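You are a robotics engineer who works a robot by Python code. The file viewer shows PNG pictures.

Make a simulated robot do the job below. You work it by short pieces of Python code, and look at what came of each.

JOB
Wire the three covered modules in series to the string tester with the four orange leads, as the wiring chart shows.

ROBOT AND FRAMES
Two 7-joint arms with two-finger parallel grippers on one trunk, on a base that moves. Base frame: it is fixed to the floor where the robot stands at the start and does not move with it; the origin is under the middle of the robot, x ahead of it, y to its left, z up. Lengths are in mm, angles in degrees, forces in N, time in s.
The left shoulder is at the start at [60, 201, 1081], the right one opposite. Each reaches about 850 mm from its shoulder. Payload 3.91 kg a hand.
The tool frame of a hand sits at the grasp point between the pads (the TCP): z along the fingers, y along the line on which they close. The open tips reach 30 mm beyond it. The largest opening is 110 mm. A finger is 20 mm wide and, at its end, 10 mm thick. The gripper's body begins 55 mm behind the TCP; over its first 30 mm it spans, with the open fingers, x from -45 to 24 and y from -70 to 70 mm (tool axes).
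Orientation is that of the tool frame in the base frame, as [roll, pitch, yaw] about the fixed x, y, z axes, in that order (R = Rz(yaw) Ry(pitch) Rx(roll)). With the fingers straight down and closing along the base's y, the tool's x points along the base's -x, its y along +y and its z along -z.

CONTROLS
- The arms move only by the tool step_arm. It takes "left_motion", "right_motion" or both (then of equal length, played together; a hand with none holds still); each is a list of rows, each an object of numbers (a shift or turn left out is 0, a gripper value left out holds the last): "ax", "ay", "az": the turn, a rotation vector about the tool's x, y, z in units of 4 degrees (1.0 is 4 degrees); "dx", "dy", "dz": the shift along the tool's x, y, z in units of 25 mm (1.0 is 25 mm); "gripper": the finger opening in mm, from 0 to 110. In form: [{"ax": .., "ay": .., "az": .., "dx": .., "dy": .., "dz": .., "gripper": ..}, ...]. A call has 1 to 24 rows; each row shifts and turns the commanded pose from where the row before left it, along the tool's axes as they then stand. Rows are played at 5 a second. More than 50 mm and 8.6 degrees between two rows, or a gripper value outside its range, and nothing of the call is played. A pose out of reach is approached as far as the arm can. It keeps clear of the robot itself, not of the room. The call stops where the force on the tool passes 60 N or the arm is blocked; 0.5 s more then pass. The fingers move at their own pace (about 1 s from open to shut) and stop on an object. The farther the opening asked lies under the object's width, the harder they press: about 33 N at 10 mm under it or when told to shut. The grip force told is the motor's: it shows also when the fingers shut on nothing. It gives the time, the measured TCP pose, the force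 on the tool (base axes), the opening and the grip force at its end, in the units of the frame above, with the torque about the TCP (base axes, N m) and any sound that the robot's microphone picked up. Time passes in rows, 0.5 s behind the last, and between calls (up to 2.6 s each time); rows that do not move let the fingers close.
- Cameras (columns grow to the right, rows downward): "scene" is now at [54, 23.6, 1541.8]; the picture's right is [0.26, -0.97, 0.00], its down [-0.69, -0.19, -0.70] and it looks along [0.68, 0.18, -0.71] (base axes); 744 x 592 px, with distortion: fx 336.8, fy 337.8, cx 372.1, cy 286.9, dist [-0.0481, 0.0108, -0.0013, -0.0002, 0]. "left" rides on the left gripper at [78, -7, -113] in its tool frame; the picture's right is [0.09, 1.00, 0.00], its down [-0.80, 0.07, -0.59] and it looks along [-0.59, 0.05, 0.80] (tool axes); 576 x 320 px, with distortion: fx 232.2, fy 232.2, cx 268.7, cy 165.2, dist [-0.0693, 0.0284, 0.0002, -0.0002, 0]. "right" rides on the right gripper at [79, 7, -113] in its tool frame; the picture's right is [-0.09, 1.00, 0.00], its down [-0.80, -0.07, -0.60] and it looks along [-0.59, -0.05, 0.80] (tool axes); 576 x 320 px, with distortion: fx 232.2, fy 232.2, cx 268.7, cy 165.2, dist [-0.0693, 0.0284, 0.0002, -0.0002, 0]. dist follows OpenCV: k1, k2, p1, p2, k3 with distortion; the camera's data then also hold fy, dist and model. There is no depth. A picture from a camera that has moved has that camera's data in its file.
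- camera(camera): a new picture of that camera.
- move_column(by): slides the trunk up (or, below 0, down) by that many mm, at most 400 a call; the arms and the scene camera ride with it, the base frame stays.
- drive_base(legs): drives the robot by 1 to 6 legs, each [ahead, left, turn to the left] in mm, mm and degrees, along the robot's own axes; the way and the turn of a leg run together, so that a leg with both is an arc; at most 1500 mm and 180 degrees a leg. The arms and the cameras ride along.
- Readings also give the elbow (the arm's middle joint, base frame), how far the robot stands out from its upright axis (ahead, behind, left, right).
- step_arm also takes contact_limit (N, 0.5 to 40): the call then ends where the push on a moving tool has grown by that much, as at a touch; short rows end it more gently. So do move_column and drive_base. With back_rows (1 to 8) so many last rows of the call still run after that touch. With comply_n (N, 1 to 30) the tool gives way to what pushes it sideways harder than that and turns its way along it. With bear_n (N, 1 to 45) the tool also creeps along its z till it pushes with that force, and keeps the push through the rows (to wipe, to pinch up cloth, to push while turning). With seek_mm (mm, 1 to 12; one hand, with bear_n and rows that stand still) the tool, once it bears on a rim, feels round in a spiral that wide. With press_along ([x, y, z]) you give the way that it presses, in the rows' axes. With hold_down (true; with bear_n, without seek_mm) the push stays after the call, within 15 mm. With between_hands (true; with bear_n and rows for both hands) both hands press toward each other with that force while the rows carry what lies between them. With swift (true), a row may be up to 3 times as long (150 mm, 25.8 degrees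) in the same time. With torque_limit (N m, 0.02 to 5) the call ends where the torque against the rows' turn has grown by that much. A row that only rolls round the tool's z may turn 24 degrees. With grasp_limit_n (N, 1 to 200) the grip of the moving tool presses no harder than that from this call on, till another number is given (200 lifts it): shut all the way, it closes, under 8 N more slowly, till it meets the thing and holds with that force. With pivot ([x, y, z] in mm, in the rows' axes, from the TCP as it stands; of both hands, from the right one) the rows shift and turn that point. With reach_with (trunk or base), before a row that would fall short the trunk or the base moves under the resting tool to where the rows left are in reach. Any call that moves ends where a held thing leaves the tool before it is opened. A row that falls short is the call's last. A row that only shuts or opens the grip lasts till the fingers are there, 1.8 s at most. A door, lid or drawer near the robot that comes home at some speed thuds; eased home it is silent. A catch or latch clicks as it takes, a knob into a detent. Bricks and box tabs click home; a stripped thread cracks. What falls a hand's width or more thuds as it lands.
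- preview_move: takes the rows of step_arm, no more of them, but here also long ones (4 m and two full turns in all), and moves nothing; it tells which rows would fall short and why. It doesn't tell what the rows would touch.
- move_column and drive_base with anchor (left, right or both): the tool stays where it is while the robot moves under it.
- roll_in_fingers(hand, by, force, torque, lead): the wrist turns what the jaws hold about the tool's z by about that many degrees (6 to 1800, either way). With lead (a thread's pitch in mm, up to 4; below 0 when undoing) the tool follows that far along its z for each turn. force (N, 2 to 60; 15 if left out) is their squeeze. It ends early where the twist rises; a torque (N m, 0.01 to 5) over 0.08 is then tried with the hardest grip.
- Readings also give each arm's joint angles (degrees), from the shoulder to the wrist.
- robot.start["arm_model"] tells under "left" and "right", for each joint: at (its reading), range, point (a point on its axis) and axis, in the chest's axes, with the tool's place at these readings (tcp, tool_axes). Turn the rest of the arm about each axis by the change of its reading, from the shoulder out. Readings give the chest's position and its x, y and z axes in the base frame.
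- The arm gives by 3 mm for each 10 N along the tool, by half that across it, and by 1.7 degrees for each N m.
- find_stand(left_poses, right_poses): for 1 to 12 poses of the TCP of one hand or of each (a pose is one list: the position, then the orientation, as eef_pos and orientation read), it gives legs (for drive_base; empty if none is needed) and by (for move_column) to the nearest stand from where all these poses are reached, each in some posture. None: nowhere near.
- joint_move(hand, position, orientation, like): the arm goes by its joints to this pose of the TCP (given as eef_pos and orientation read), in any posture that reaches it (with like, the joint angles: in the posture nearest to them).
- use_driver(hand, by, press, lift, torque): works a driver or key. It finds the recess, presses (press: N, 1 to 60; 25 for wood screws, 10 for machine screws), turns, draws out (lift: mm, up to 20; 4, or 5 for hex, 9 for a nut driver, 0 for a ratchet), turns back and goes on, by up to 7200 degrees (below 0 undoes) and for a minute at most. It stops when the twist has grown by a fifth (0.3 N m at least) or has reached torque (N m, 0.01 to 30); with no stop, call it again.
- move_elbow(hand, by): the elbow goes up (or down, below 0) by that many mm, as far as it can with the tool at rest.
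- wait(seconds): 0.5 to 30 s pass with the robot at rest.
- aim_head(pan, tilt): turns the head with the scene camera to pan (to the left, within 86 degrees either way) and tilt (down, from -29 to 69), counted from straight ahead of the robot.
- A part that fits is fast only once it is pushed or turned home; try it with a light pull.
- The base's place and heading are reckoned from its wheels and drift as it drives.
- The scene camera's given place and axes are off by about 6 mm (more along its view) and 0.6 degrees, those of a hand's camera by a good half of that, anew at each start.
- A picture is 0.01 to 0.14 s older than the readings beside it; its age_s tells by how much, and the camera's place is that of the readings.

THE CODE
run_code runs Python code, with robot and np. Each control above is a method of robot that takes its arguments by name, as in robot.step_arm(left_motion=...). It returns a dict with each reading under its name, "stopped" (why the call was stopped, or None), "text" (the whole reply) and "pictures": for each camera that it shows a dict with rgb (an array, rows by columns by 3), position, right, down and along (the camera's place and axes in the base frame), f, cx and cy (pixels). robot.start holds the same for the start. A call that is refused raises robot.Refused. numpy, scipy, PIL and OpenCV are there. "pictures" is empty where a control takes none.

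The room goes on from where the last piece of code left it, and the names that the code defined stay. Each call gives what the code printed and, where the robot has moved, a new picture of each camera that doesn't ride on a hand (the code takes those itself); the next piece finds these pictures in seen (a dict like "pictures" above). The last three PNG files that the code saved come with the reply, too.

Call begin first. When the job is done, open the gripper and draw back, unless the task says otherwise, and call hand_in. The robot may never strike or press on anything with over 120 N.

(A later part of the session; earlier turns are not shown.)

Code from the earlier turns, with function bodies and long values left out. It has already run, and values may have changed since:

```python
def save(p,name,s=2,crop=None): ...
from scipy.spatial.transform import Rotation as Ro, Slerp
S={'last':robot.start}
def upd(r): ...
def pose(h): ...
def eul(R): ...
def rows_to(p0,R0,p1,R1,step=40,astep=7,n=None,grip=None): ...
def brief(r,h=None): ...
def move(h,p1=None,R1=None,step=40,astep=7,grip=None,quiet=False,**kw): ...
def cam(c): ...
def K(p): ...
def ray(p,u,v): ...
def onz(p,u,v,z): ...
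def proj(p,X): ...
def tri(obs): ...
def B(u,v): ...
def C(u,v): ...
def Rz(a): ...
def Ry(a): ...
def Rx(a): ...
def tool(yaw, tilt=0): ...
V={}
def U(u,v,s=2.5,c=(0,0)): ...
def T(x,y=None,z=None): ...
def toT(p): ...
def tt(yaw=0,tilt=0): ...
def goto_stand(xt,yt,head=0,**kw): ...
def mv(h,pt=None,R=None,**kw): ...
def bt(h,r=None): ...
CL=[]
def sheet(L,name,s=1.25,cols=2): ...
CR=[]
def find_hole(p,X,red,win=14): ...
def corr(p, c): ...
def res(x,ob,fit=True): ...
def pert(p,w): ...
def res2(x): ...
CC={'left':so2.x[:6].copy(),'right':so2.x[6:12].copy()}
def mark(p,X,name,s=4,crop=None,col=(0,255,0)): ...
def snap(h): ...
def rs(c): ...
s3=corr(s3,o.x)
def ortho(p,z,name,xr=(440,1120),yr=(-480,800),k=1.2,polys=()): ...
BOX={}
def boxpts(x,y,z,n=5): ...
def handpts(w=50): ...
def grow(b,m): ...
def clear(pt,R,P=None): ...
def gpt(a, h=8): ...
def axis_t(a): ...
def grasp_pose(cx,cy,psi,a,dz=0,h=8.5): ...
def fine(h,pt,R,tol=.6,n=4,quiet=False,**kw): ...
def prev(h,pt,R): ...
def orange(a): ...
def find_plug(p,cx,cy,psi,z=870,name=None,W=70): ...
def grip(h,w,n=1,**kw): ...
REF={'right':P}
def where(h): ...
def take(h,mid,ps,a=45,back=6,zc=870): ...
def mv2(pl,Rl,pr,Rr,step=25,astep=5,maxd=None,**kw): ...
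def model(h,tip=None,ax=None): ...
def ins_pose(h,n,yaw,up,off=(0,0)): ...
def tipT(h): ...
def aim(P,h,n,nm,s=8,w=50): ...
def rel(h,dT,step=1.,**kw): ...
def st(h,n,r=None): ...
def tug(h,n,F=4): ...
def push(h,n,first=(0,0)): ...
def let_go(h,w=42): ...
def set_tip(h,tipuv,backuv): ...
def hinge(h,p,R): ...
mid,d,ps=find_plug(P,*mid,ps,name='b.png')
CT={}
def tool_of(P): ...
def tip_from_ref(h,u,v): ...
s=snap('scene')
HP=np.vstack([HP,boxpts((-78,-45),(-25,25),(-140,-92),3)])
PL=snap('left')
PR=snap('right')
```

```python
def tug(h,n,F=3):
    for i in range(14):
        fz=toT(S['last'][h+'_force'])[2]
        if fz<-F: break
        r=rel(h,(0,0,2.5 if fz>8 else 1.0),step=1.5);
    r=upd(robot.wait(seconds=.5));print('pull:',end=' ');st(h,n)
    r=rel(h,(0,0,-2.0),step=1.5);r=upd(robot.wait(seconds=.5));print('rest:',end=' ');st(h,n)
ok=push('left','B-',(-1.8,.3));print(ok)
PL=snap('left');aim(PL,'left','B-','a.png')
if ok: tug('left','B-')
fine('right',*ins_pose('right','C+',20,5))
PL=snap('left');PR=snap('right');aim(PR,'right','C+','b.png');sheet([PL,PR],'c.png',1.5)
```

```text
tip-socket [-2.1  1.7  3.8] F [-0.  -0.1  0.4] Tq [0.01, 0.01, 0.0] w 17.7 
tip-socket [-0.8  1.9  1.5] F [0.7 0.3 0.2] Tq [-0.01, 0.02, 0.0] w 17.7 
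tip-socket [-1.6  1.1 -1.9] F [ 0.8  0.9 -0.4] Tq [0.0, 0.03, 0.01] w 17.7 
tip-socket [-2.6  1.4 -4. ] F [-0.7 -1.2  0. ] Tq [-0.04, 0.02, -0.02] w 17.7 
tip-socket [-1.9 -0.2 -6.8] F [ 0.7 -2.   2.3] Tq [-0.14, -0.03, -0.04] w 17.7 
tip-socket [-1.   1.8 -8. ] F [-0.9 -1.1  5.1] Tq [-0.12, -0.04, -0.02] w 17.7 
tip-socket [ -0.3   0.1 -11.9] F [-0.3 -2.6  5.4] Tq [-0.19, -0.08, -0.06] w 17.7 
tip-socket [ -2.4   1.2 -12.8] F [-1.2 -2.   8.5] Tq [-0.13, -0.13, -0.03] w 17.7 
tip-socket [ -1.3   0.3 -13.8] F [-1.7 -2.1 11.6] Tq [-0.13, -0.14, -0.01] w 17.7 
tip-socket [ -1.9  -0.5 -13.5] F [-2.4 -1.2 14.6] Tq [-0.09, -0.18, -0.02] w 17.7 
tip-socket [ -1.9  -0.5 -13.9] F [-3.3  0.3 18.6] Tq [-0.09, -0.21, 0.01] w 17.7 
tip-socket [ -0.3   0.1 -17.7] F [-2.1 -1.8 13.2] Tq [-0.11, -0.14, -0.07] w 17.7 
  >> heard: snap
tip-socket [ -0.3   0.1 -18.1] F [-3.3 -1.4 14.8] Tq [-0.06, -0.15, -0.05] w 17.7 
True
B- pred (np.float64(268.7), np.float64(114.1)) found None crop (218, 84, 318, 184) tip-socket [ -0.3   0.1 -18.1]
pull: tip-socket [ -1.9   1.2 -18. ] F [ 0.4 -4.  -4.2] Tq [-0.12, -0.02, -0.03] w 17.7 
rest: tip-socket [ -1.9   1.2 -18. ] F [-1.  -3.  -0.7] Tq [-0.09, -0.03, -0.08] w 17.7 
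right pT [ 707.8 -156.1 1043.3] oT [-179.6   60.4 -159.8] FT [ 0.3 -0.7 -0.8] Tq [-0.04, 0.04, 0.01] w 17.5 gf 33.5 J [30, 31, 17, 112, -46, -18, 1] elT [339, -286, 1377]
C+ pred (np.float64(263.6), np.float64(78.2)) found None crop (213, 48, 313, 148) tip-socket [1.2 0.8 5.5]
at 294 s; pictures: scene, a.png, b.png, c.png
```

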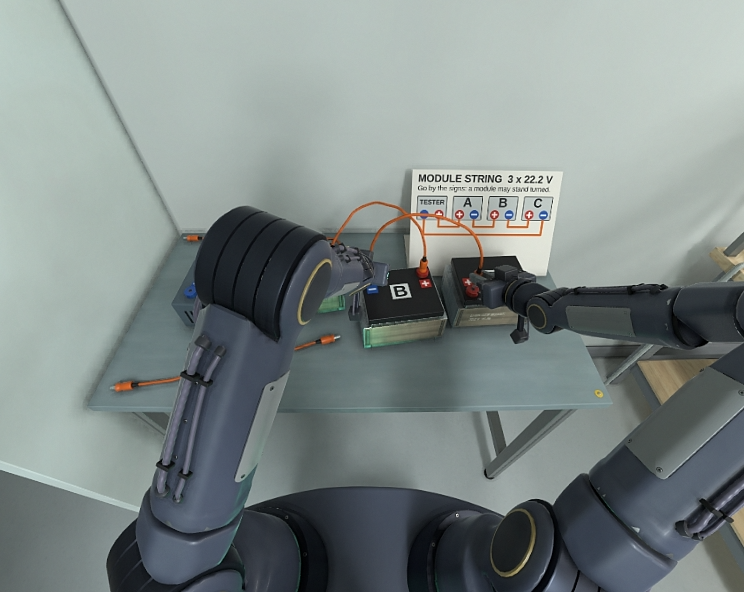

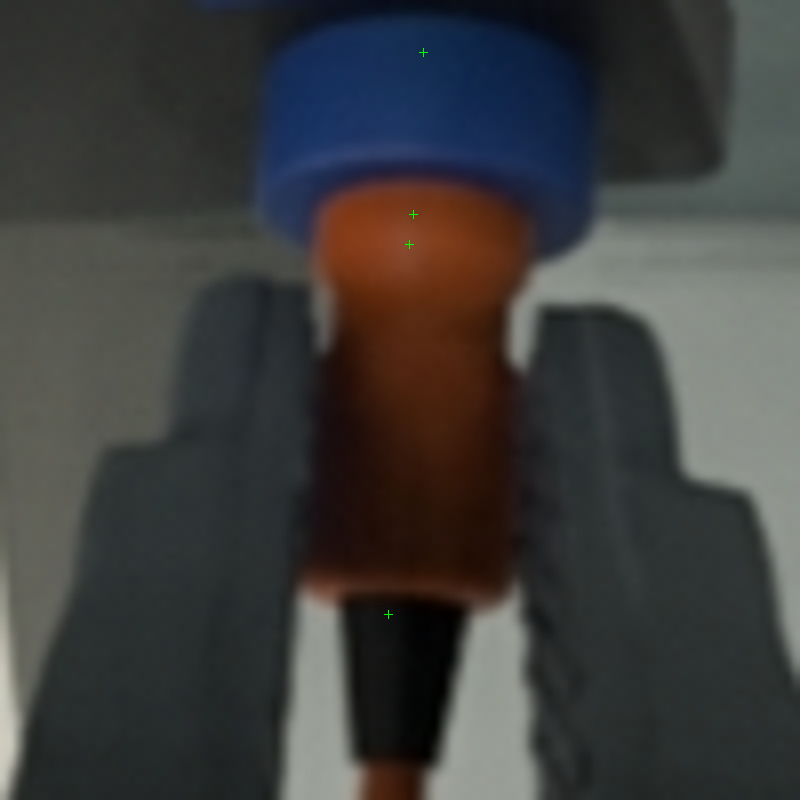

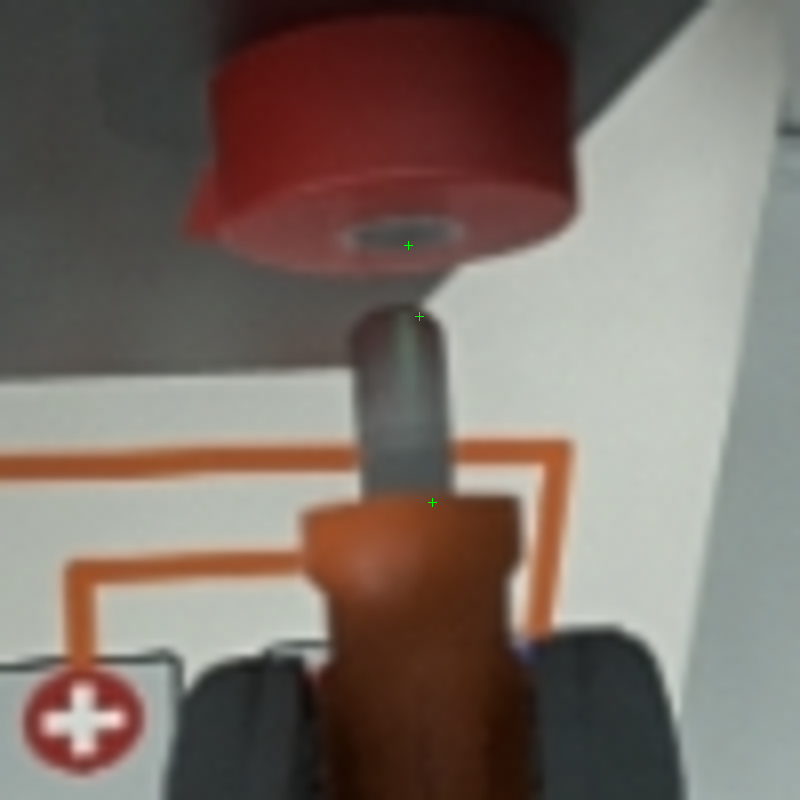

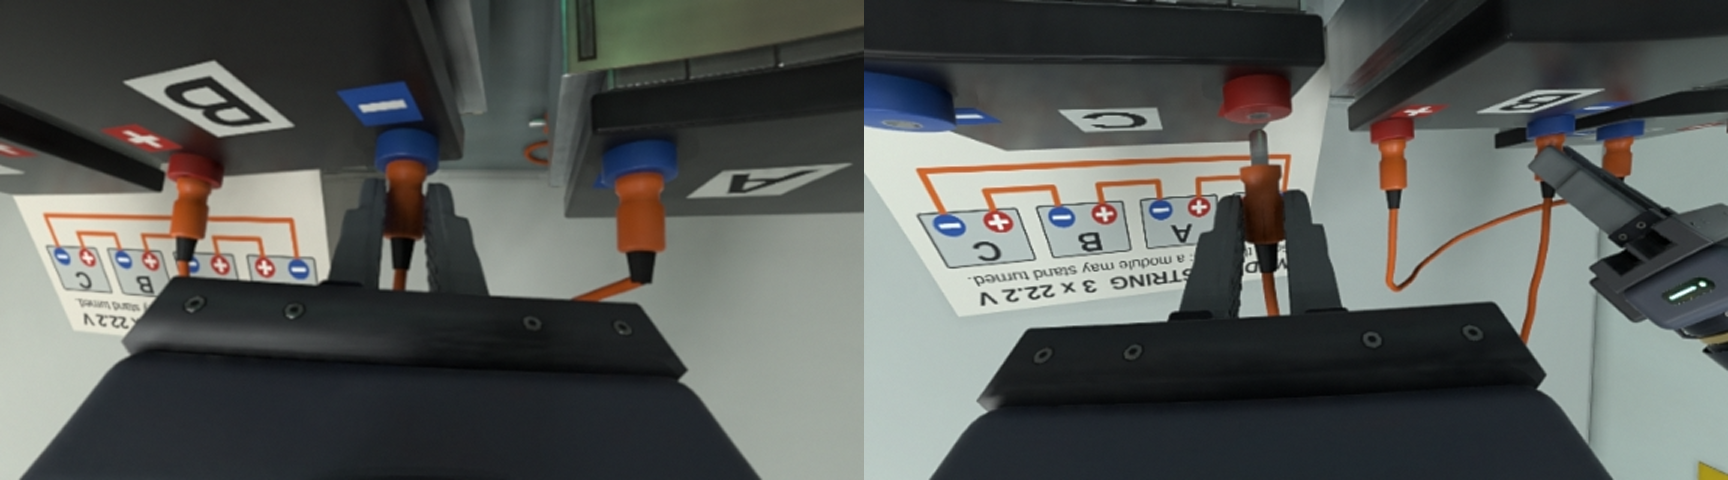

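```python
ok=push('right','C+',(-1.2,0));print(ok)
PR=snap('right');aim(PR,'right','C+','a.png')
if ok: tug('right','C+')
```

```text
tip-socket [ 0.  -0.1  4.3] F [-0.3 -0.6  0.4] Tq [-0.03, 0.02, -0.02] w 17.5 
tip-socket [0.8 0.8 2.3] F [ 0.2 -0.5  0.9] Tq [0.01, -0.0, -0.04] w 17.5 
tip-socket [-0.3  0.2 -1.9] F [-0.  -0.1 -0.4] Tq [0.02, -0.02, 0.0] w 17.5 
tip-socket [-0.1  0.9 -4.2] F [-0.4  1.1  1.5] Tq [0.04, -0.01, 0.04] w 17.5 
tip-socket [-0.1  0.4 -6.1] F [-1.   1.6  5. ] Tq [0.11, -0.09, 0.01] w 17.5 
tip-socket [-0.8  0.5 -8.3] F [-1.5  2.4  5.1] Tq [0.18, -0.03, 0.04] w 17.5 
tip-socket [ -0.7   1.6 -10.6] F [-0.8  2.3  7.9] Tq [0.14, -0.06, 0.1] w 17.5 
tip-socket [ -0.7   1.8 -12.9] F [-2.3  0.9 12.3] Tq [0.16, -0.15, 0.08] w 17.5 
tip-socket [ -1.3   0.6 -12.5] F [-3.4  1.8 15.7] Tq [0.18, -0.19, 0.03] w 17.5 
tip-socket [ -0.2   0.6 -16.5] F [-1.5  0.7 13.3] Tq [0.14, -0.13, 0.06] w 17.5 
  >> heard: snap
tip-socket [ -0.6   0.6 -16.5] F [-3.1  0.5 13.6] Tq [0.09, -0.16, 0.04] w 17.5 
True
C+ pred (np.float64(263.8), np.float64(113.1)) found None crop (213, 83, 313, 183) tip-socket [ -0.6   0.6 -16.5]
pull: tip-socket [ -0.4   1.  -17.3] F [ 1.9  4.  -5.2] Tq [0.1, -0.01, 0.03] w 17.5 
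rest: tip-socket [ -0.4   1.1 -17.3] F [ 0.9  3.1 -0.2] Tq [0.12, 0.02, 0.05] w 17.5
at 307 s; pictures: scene, a.png
```

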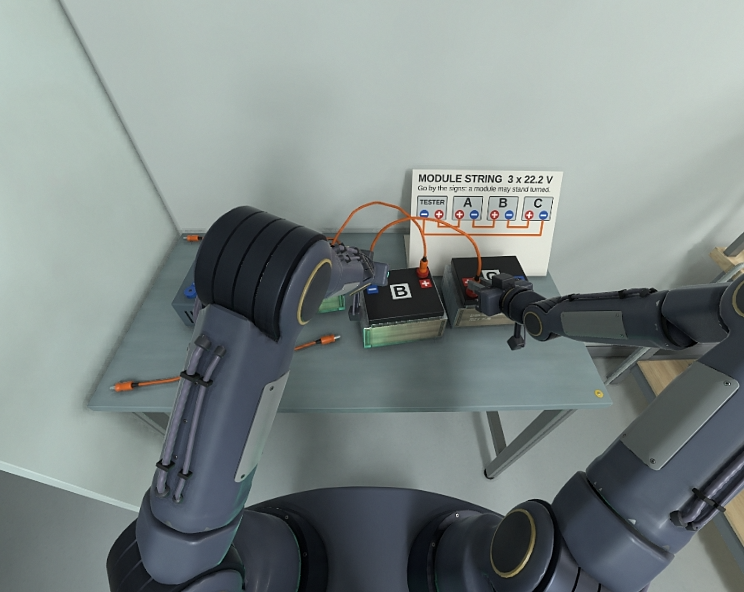

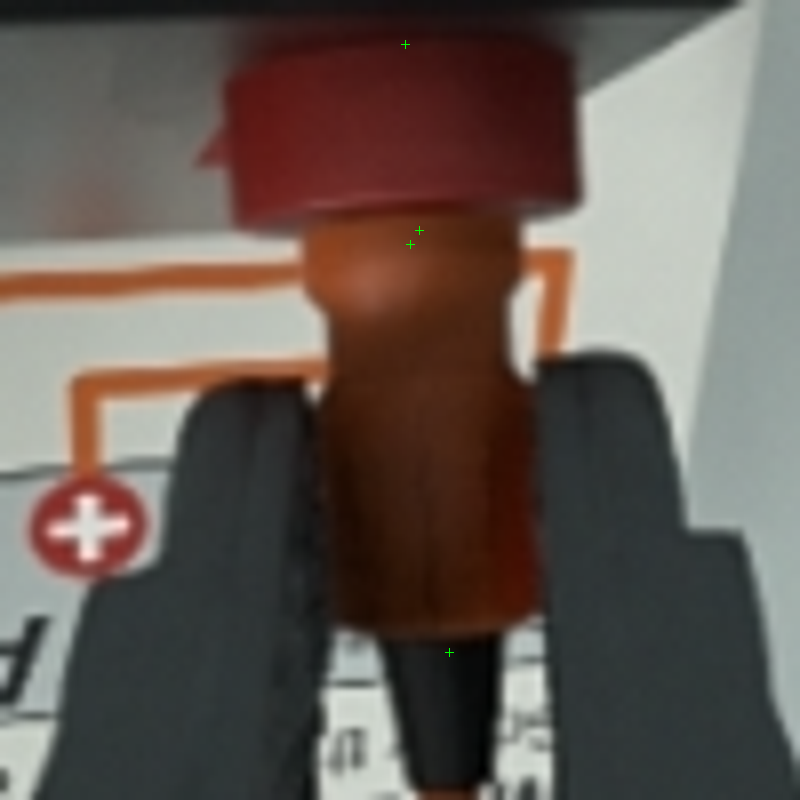

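```python
let_go('right');let_go('left')
PL=snap('left');PR=snap('right');sheet([PL,PR],'a.png',1.5)
r=mv2((500,480,1200),tt(0,10),(540,-220,1180),tt(0,10),step=35,astep=6)
s=snap('scene');save(s,'c.png',4,(230,170,570,400));ortho(s,868,'b.png',polys=BOX.values());
```

```text
right pT [ 705.3 -157.3 1022. ] oT [-179.5   60.  -159.7] FT [-0.3  1.   0.1] Tq [0.03, 0.01, -0.01] w 42.4 gf 0.0 J [29, 34, 15, 112, -44, -21, -2] elT [354, -287, 1369]
right pT [ 648.4 -178.2 1053.1] oT [-179.3   59.9 -159.5] FT [-0.8  0.2  1.2] Tq [-0.0, -0.02, 0.0] w 42.4 gf 0.2 J [39, 23, 20, 122, -56, -22, 7] elT [291, -283, 1401]
left pT [ 749.4  106.5 1022.5] oT [-179.6   45.1  168.1] FT [-0.1  0.   0.2] Tq [-0.0, 0.03, -0.01] w 42.5 gf 0.1 J [-44, 54, -33, 93, -39, 1, 51] elT [387, 185, 1385]
left pT [ 690.8  117.8 1061. ] oT [-179.7   45.2  168.2] FT [-0.6  0.5 -0.3] Tq [-0.03, 0.0, -0.02] w 42.5 gf 0.1 J [-54, 46, -40, 106, -38, 0, 50] elT [330, 199, 1427]
hinge dist [286.0, 367.0, 449.0, 533.0, 617.0, 701.0]
left pT [ 501.5  479.5 1199. ] oT [179.8  10.4 179.9] FT [-0.1  0.5  0. ] Tq [-0.02, 0.01, -0.01] w 42.5 gf 0.1 J [-14, -6, -27, 100, -21, 71, -11] elT [157, 424, 1449]
right pT [ 539.4 -220.3 1181. ] oT [179.8  10.3 180. ] FT [ 0.5 -0.4  0. ] Tq [-0.03, -0.01, 0.03] w 42.4 gf 0.0 J [-67, 35, -104, 101, -155, -68, 139] elT [264, -29, 1455]
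at 321 s; pictures: scene, a.png, c.png, b.png
```

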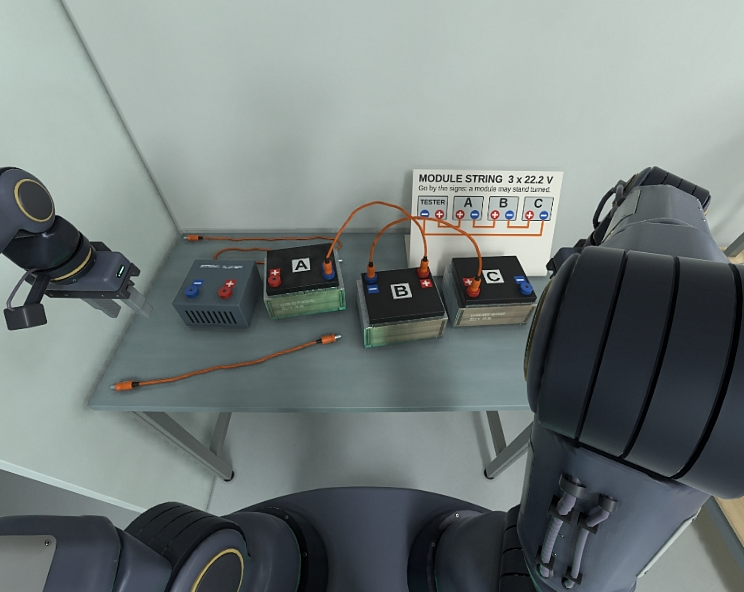

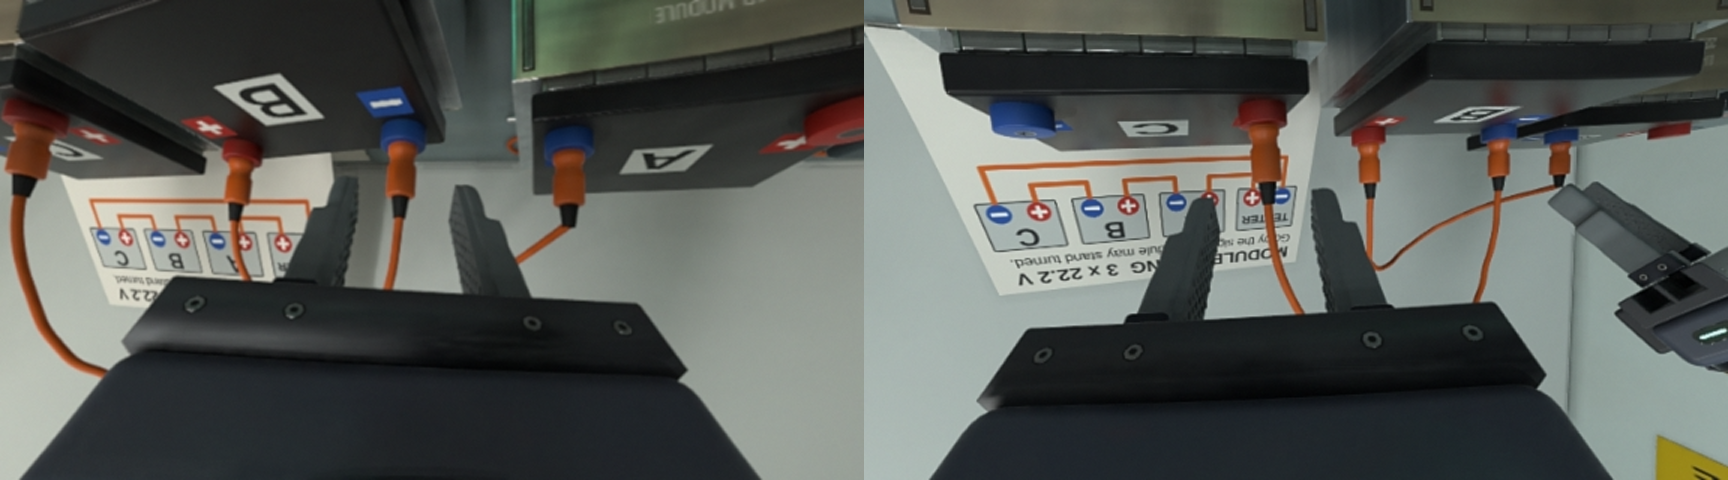

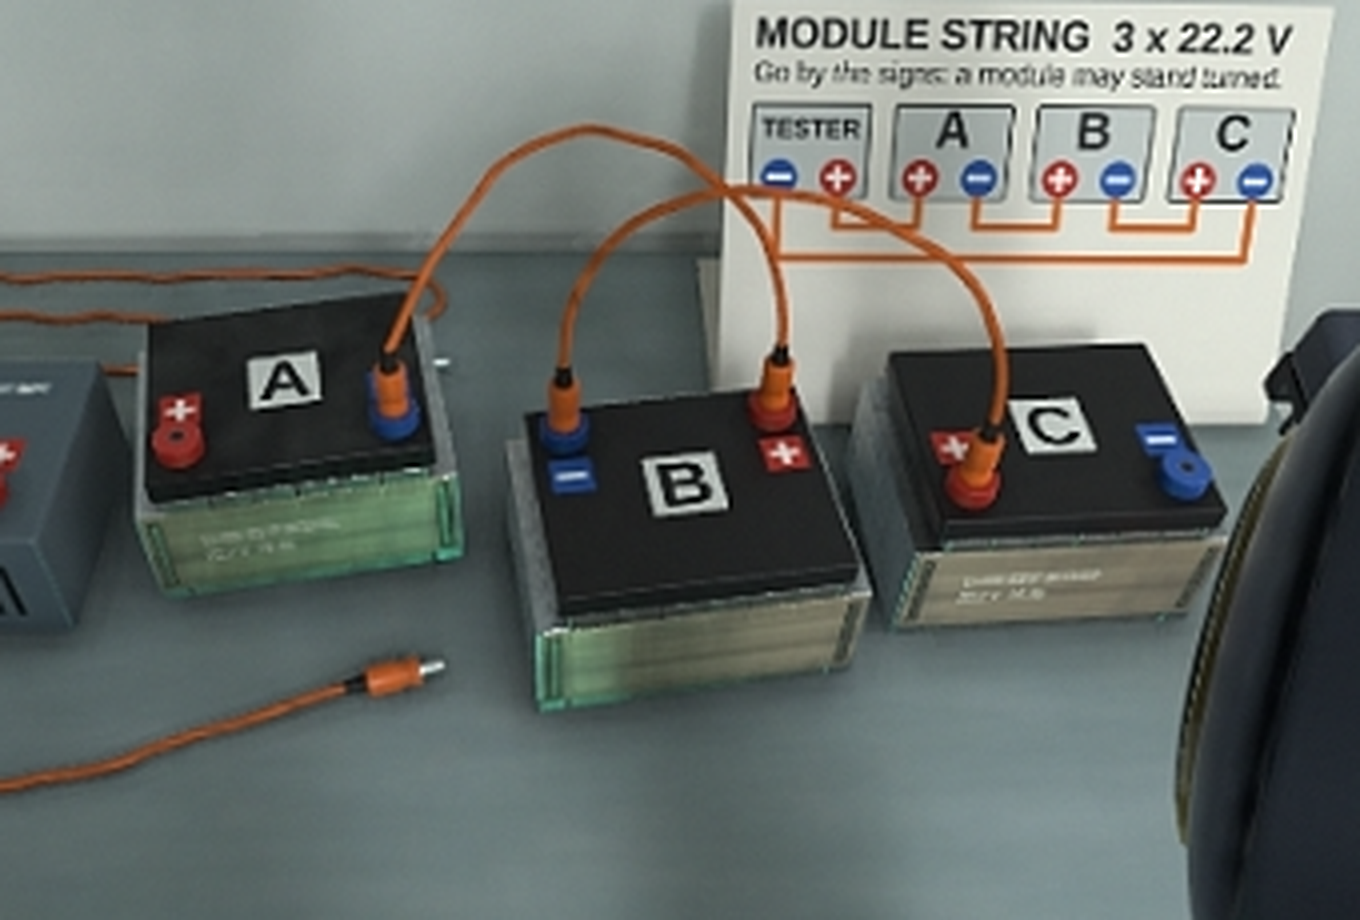

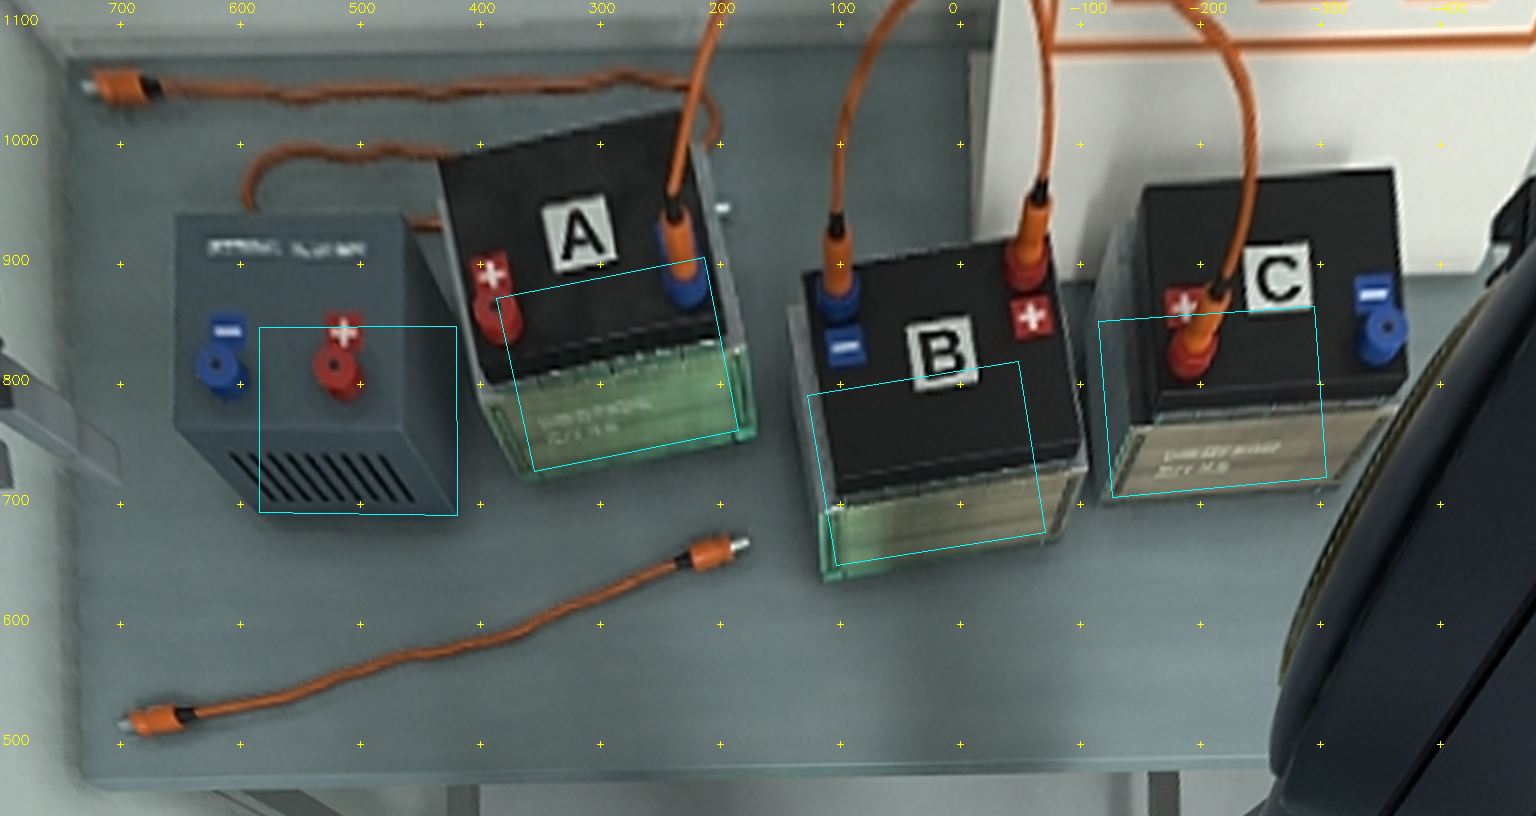

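```python
r=mv('right',(450,-250,1260),tt(0,10))
def jm(h,pt,R,like):
    r=upd(robot.joint_move(hand=h,position=[float(v) for v in T(pt)],orientation=[float(v) for v in eul(R)],like=like));bt(h);return r
r=jm('right',(450,-250,1260),tt(0,10),[-30,-10,-25,100,-15,80,0])
r=upd(robot.aim_head(pan=45,tilt=15))
s=snap('scene');save(s,'a.png',2)
r=upd(robot.aim_head(pan=0,tilt=48))
```

```text
right pT [ 449.2 -250.3 1258.8] oT [179.9  10.1 180. ] FT [ 0.4 -0.5  0.3] Tq [-0.02, -0.02, 0.01] w 42.4 gf 0.1 J [-75, 41, -134, 99, -152, -87, 122] elT [246, 15, 1448]
right pT [ 449.5 -250.7 1259.9] oT [ 179.8    9.9 -179.7] FT [ 0.4 -0.1 -0.1] Tq [0.02, -0.03, -0.04] w 42.4 gf 0.1 J [-25, -16, -23, 99, -26, 86, 0] elT [102, -253, 1429]
at 334 s; pictures: scene, a.png
```

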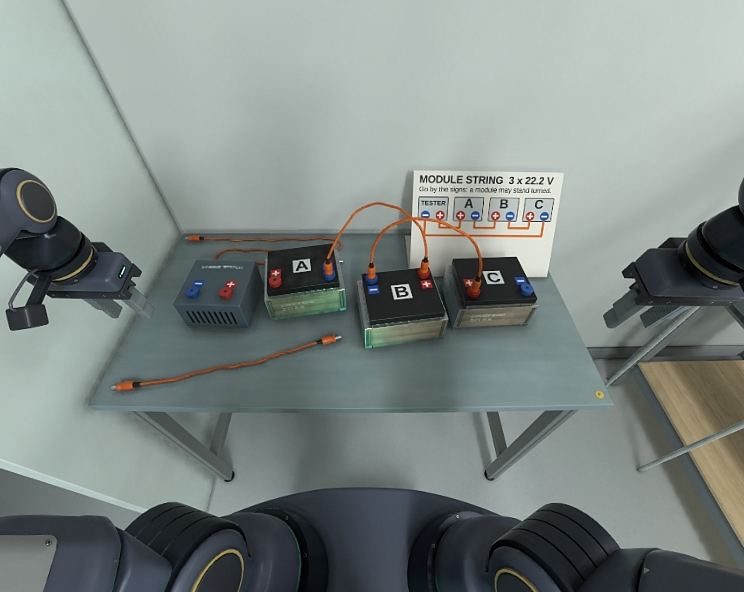

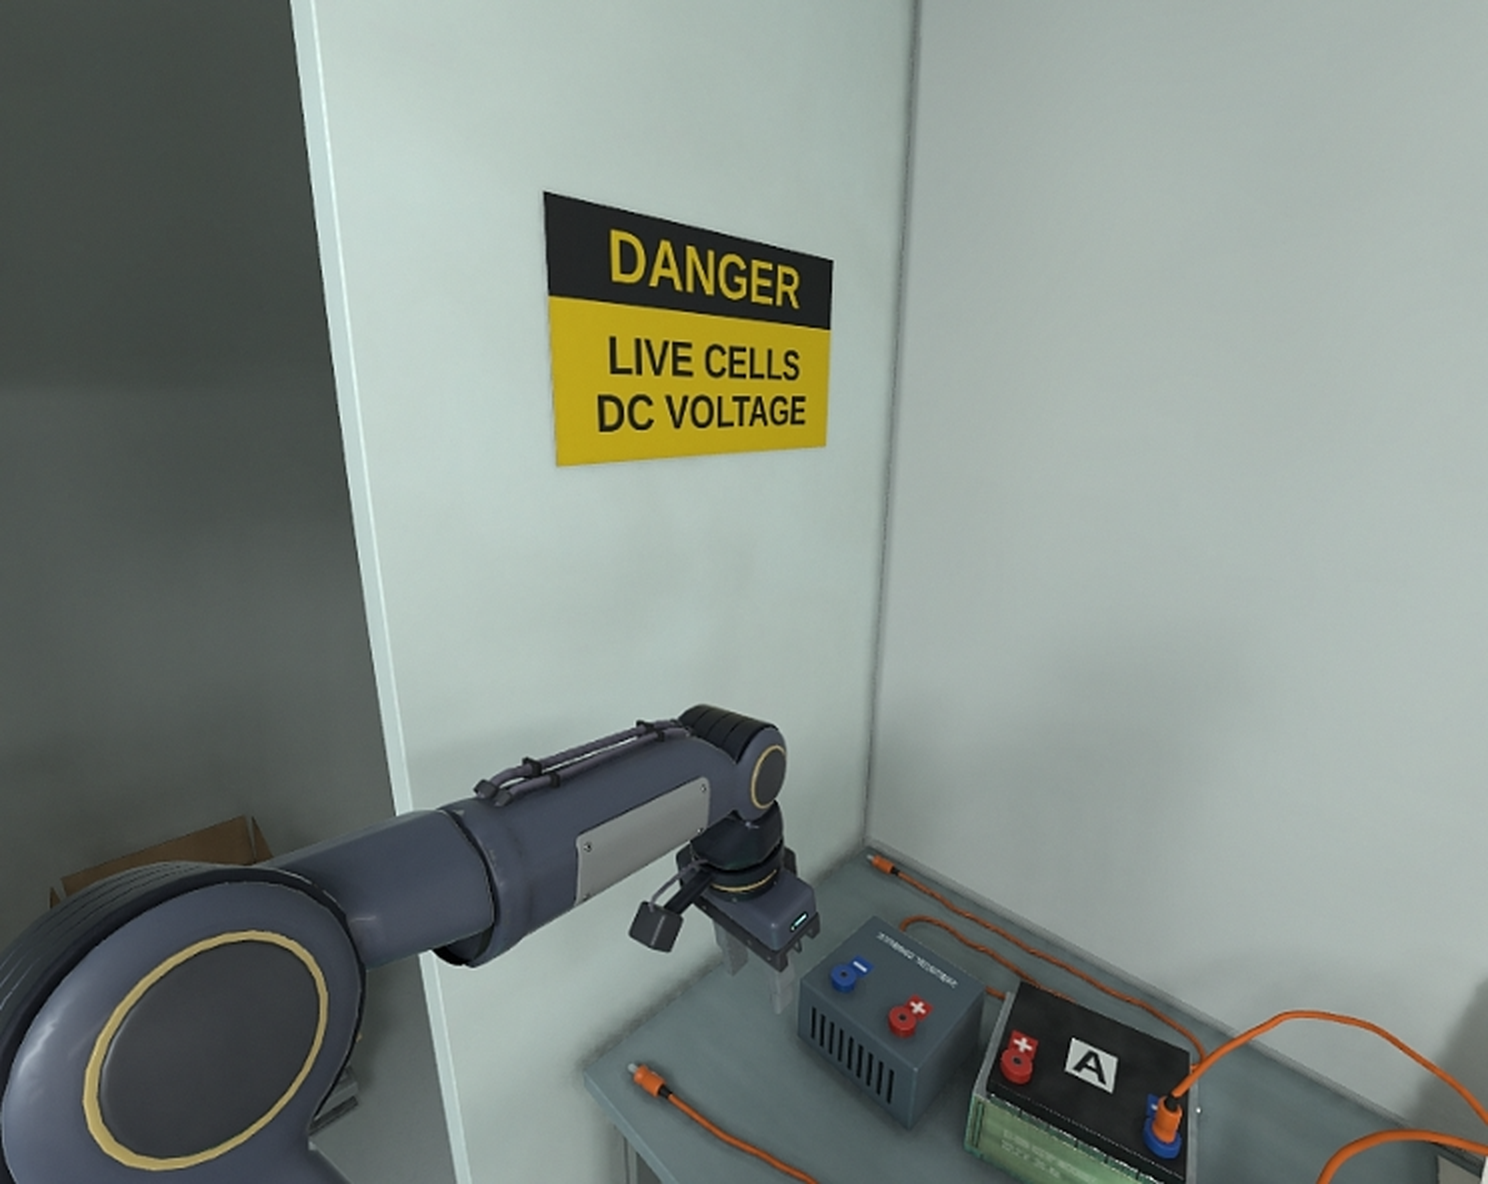

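```python
r=mv('right',(440,-330,1050),tt(120,20));Q1=snap('right')
r=mv('right',(330,-420,930),tt(105,35));Q2=snap('right')
r=mv('right',(400,-300,1200),tt(40,10))
save(Q1,'a.png',2.5);save(Q2,'b.png',2.5)
```

```text
right pT [ 440.5 -330.7 1049.8] oT [-179.9   20.   -60.4] FT [-0.2 -0.1  0.5] Tq [0.05, 0.03, 0.01] w 42.4 gf 0.1 J [-4, 22, -55, 100, 9, 72, -171] elT [317, -201, 1432]
right pT [ 331.  -421.8  930.7] oT [-179.8   34.8  -74.9] FT [ 0.1  0.3 -0.4] Tq [0.01, -0.03, 0.0] w 42.4 gf 0.1 J [64, 34, -6, 89, 0, 74, -173] elT [270, -355, 1343]
right pT [ 401.  -297.3 1199.9] oT [ 179.8    9.6 -139.9] FT [-0.2  0.6  0. ] Tq [0.01, 0.02, -0.02] w 42.4 gf 0.0 J [52, -17, 15, 106, -2, 76, -79] elT [129, -139, 1468]
at 343 s; pictures: scene, a.png, b.png
```

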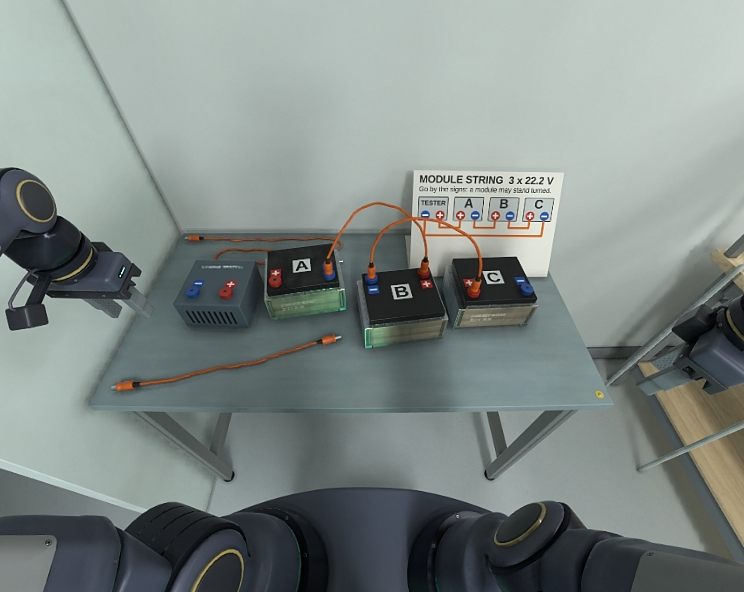

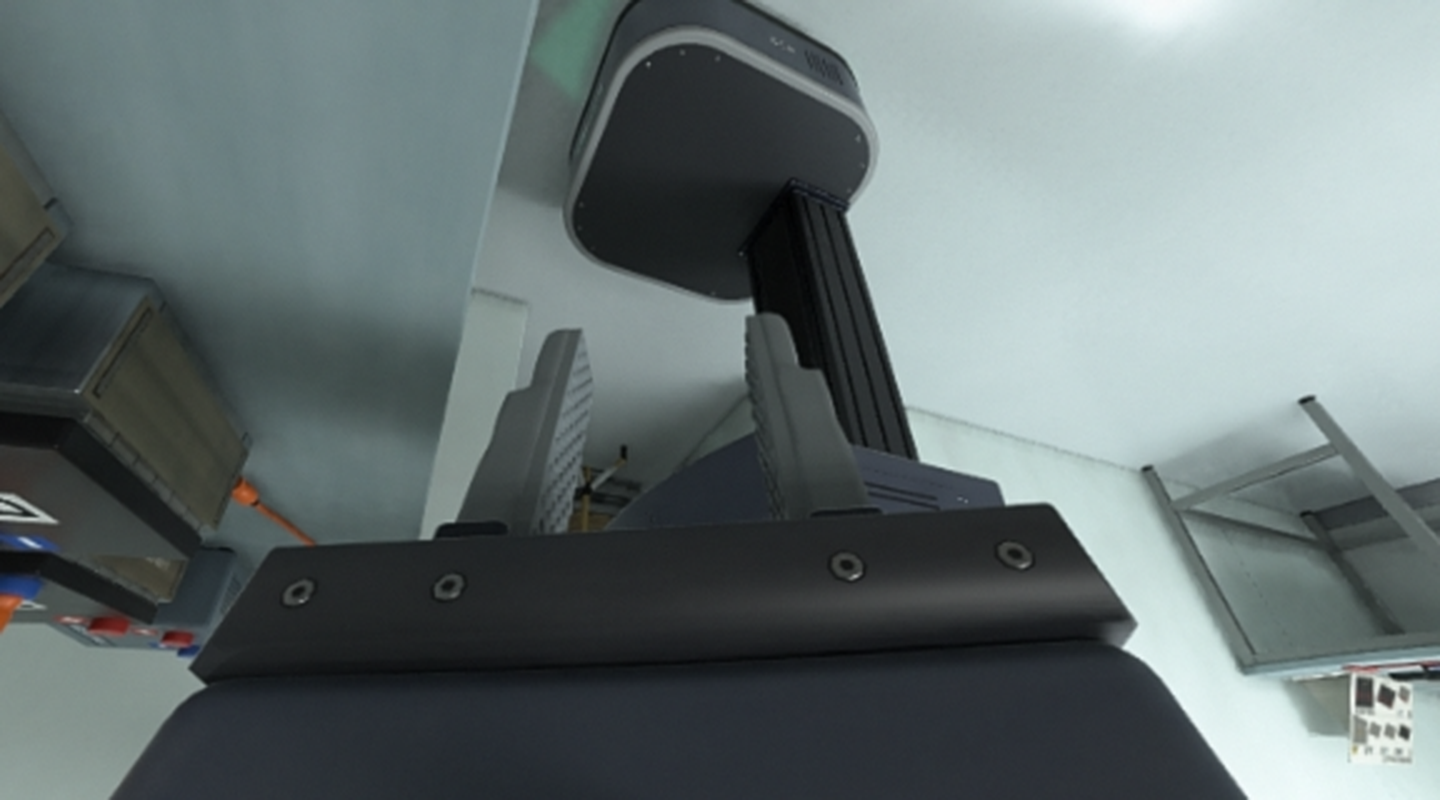

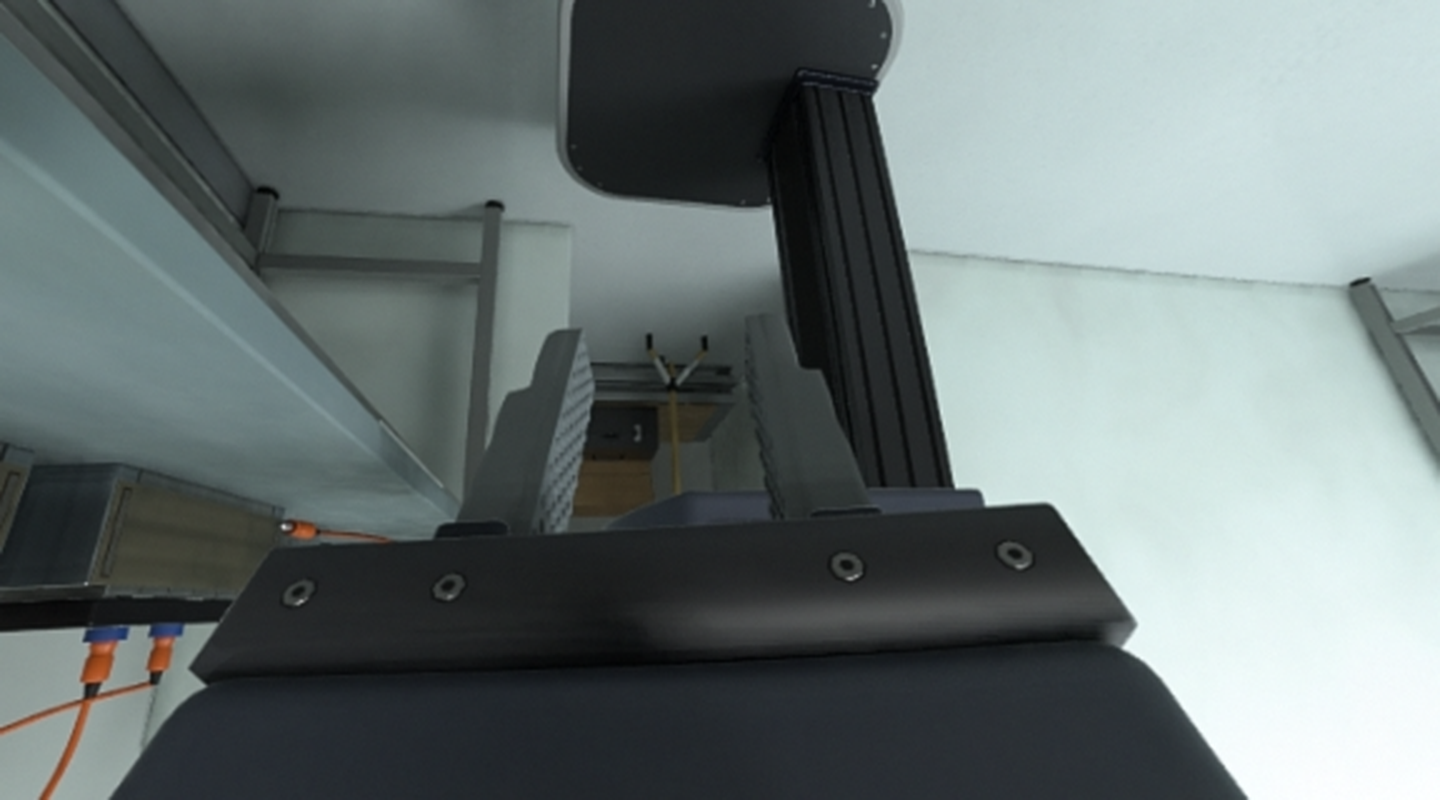

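```python
X,e=tri([(Q1,*U(998,483)),(Q2,*U(981,490))]);print('back bottom',toT(X)-[130,100,0],e)
# earlier view in robot frame
d0=corr(V['d'],CC['right']);d1=dict(d0);Rh=Rz(9.2-0.3)
d1['position']=Rh@(d0['position']-[0.4,1.3,0])+[112.1,119.2,55]
for k in('right','down','along'): d1[k]=Rh@d0[k]
for nm,obs in dict(bb=[(Q1,*U(998,483)),(Q2,*U(981,490)),(d1,*U(1130,240))],fb=[(Q2,*U(685,492)),(d1,*U(828,210))]).items():
    X,e=tri(obs);print(nm,toT(X)-[130,100,0],e)
print('wall corner',toT(onz(Q2,*U(570,226),0)),'leg',toT(onz(Q2,*U(494,205),0)),toT(onz(Q2,*U(267,192),0)))
for z in (940,970): print(z,[ (toT(onz(s3,u,v,z))-[130,100,0]).round().tolist() for u,v in ((372,487),(300,492),(255,503),(440,495),(500,512))])
```

```text
back bottom [-131.6 -226.1  891.9] [0.3, 0.3]
bb [-128.  -230.7  893.5] [2.0, 1.0, 2.2]
fb [ 128.3 -234.7  893.6] [3.5, 3.5]
wall corner [336.5 756.6   0. ] leg [527.2 694.4   0. ] [1058.2  706.9    0. ]
940 [[182.0, -8.0, 940.0], [173.0, 115.0, 940.0], [155.0, 188.0, 940.0], [171.0, -123.0, 940.0], [146.0, -221.0, 940.0]]
970 [[177.0, -7.0, 970.0], [168.0, 110.0, 970.0], [150.0, 179.0, 970.0], [166.0, -118.0, 970.0], [142.0, -211.0, 970.0]]
at 343 s; pictures: none, as the robot has not moved
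```

```python
r=jm('right',(380,-300,1250),tt(0,10),[-40,-15,-28,100,-27,90,5])
r=mv('left',(480,440,1260),tt(15,10))
r=goto_stand(235,320,-25)
bt('left');bt('right');print(r['stands out'])
r=mv('left',(880,600,1100),tt(0,10),step=25)
P=snap('left');save(P,'a.png',2.5)
r=mv('left',(930,560,1050),tt(0,0),step=25)
P2=snap('left');save(P2,'b.png',2.5)
```

```text
right pT [ 379.8 -300.1 1251. ] oT [ 179.8    9.8 -179.9] FT [ 0.5 -0.3  0.9] Tq [-0.02, -0.02, 0.0] w 42.4 gf 0.0 J [-26, -29, -27, 103, -33, 93, -5] elT [36, -274, 1384]
left pT [ 481.3  439.  1259.1] oT [ 179.8    9.7 -165.1] FT [-0.4 -0.   0.6] Tq [-0.03, 0.01, 0.01] w 42.5 gf 0.1 J [-17, -10, -16, 96, -25, 84, 15] elT [135, 433, 1439]
stand [236.7 321.4   0. ] -16.0 None
left pT [ 699.7  479.8 1259.5] oT [179.8   9.6 169.7] FT [-0.4  0.3 -0.1] Tq [0.03, 0.0, -0.03] w 42.5 gf 0.0 J [-17, -10, -16, 96, -25, 84, 15] elT [382, 616, 1442]
right pT [ 291.1 -146.3 1250. ] oT [179.7   9.9 155. ] FT [0.2 0.2 0.3] Tq [0.01, 0.01, 0.0] w 42.4 gf 0.0 J [-26, -29, -27, 103, -33, 92, -6] elT [-2, 21, 1390]
[388.0, 287.0, 399.0, 455.0]
left pT [ 879.4  600.5 1100.4] oT [ 179.9    9.8 -179.9] FT [-0.2  0.1 -0.8] Tq [0.01, 0.03, -0.01] w 42.5 gf 0.0 J [11, 25, -31, 76, -1, 60, -13] elT [559, 538, 1413]
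left pT [ 929.4  560.2 1049.2] oT [-179.8   -0.1  179.9] FT [-1.1 -0.2 -0.5] Tq [0.02, -0.02, 0.0] w 42.5 gf 0.1 J [15, 42, -28, 57, 3, 72, -10] elT [634, 510, 1350]
at 356 s; pictures: scene, a.png, b.png
```

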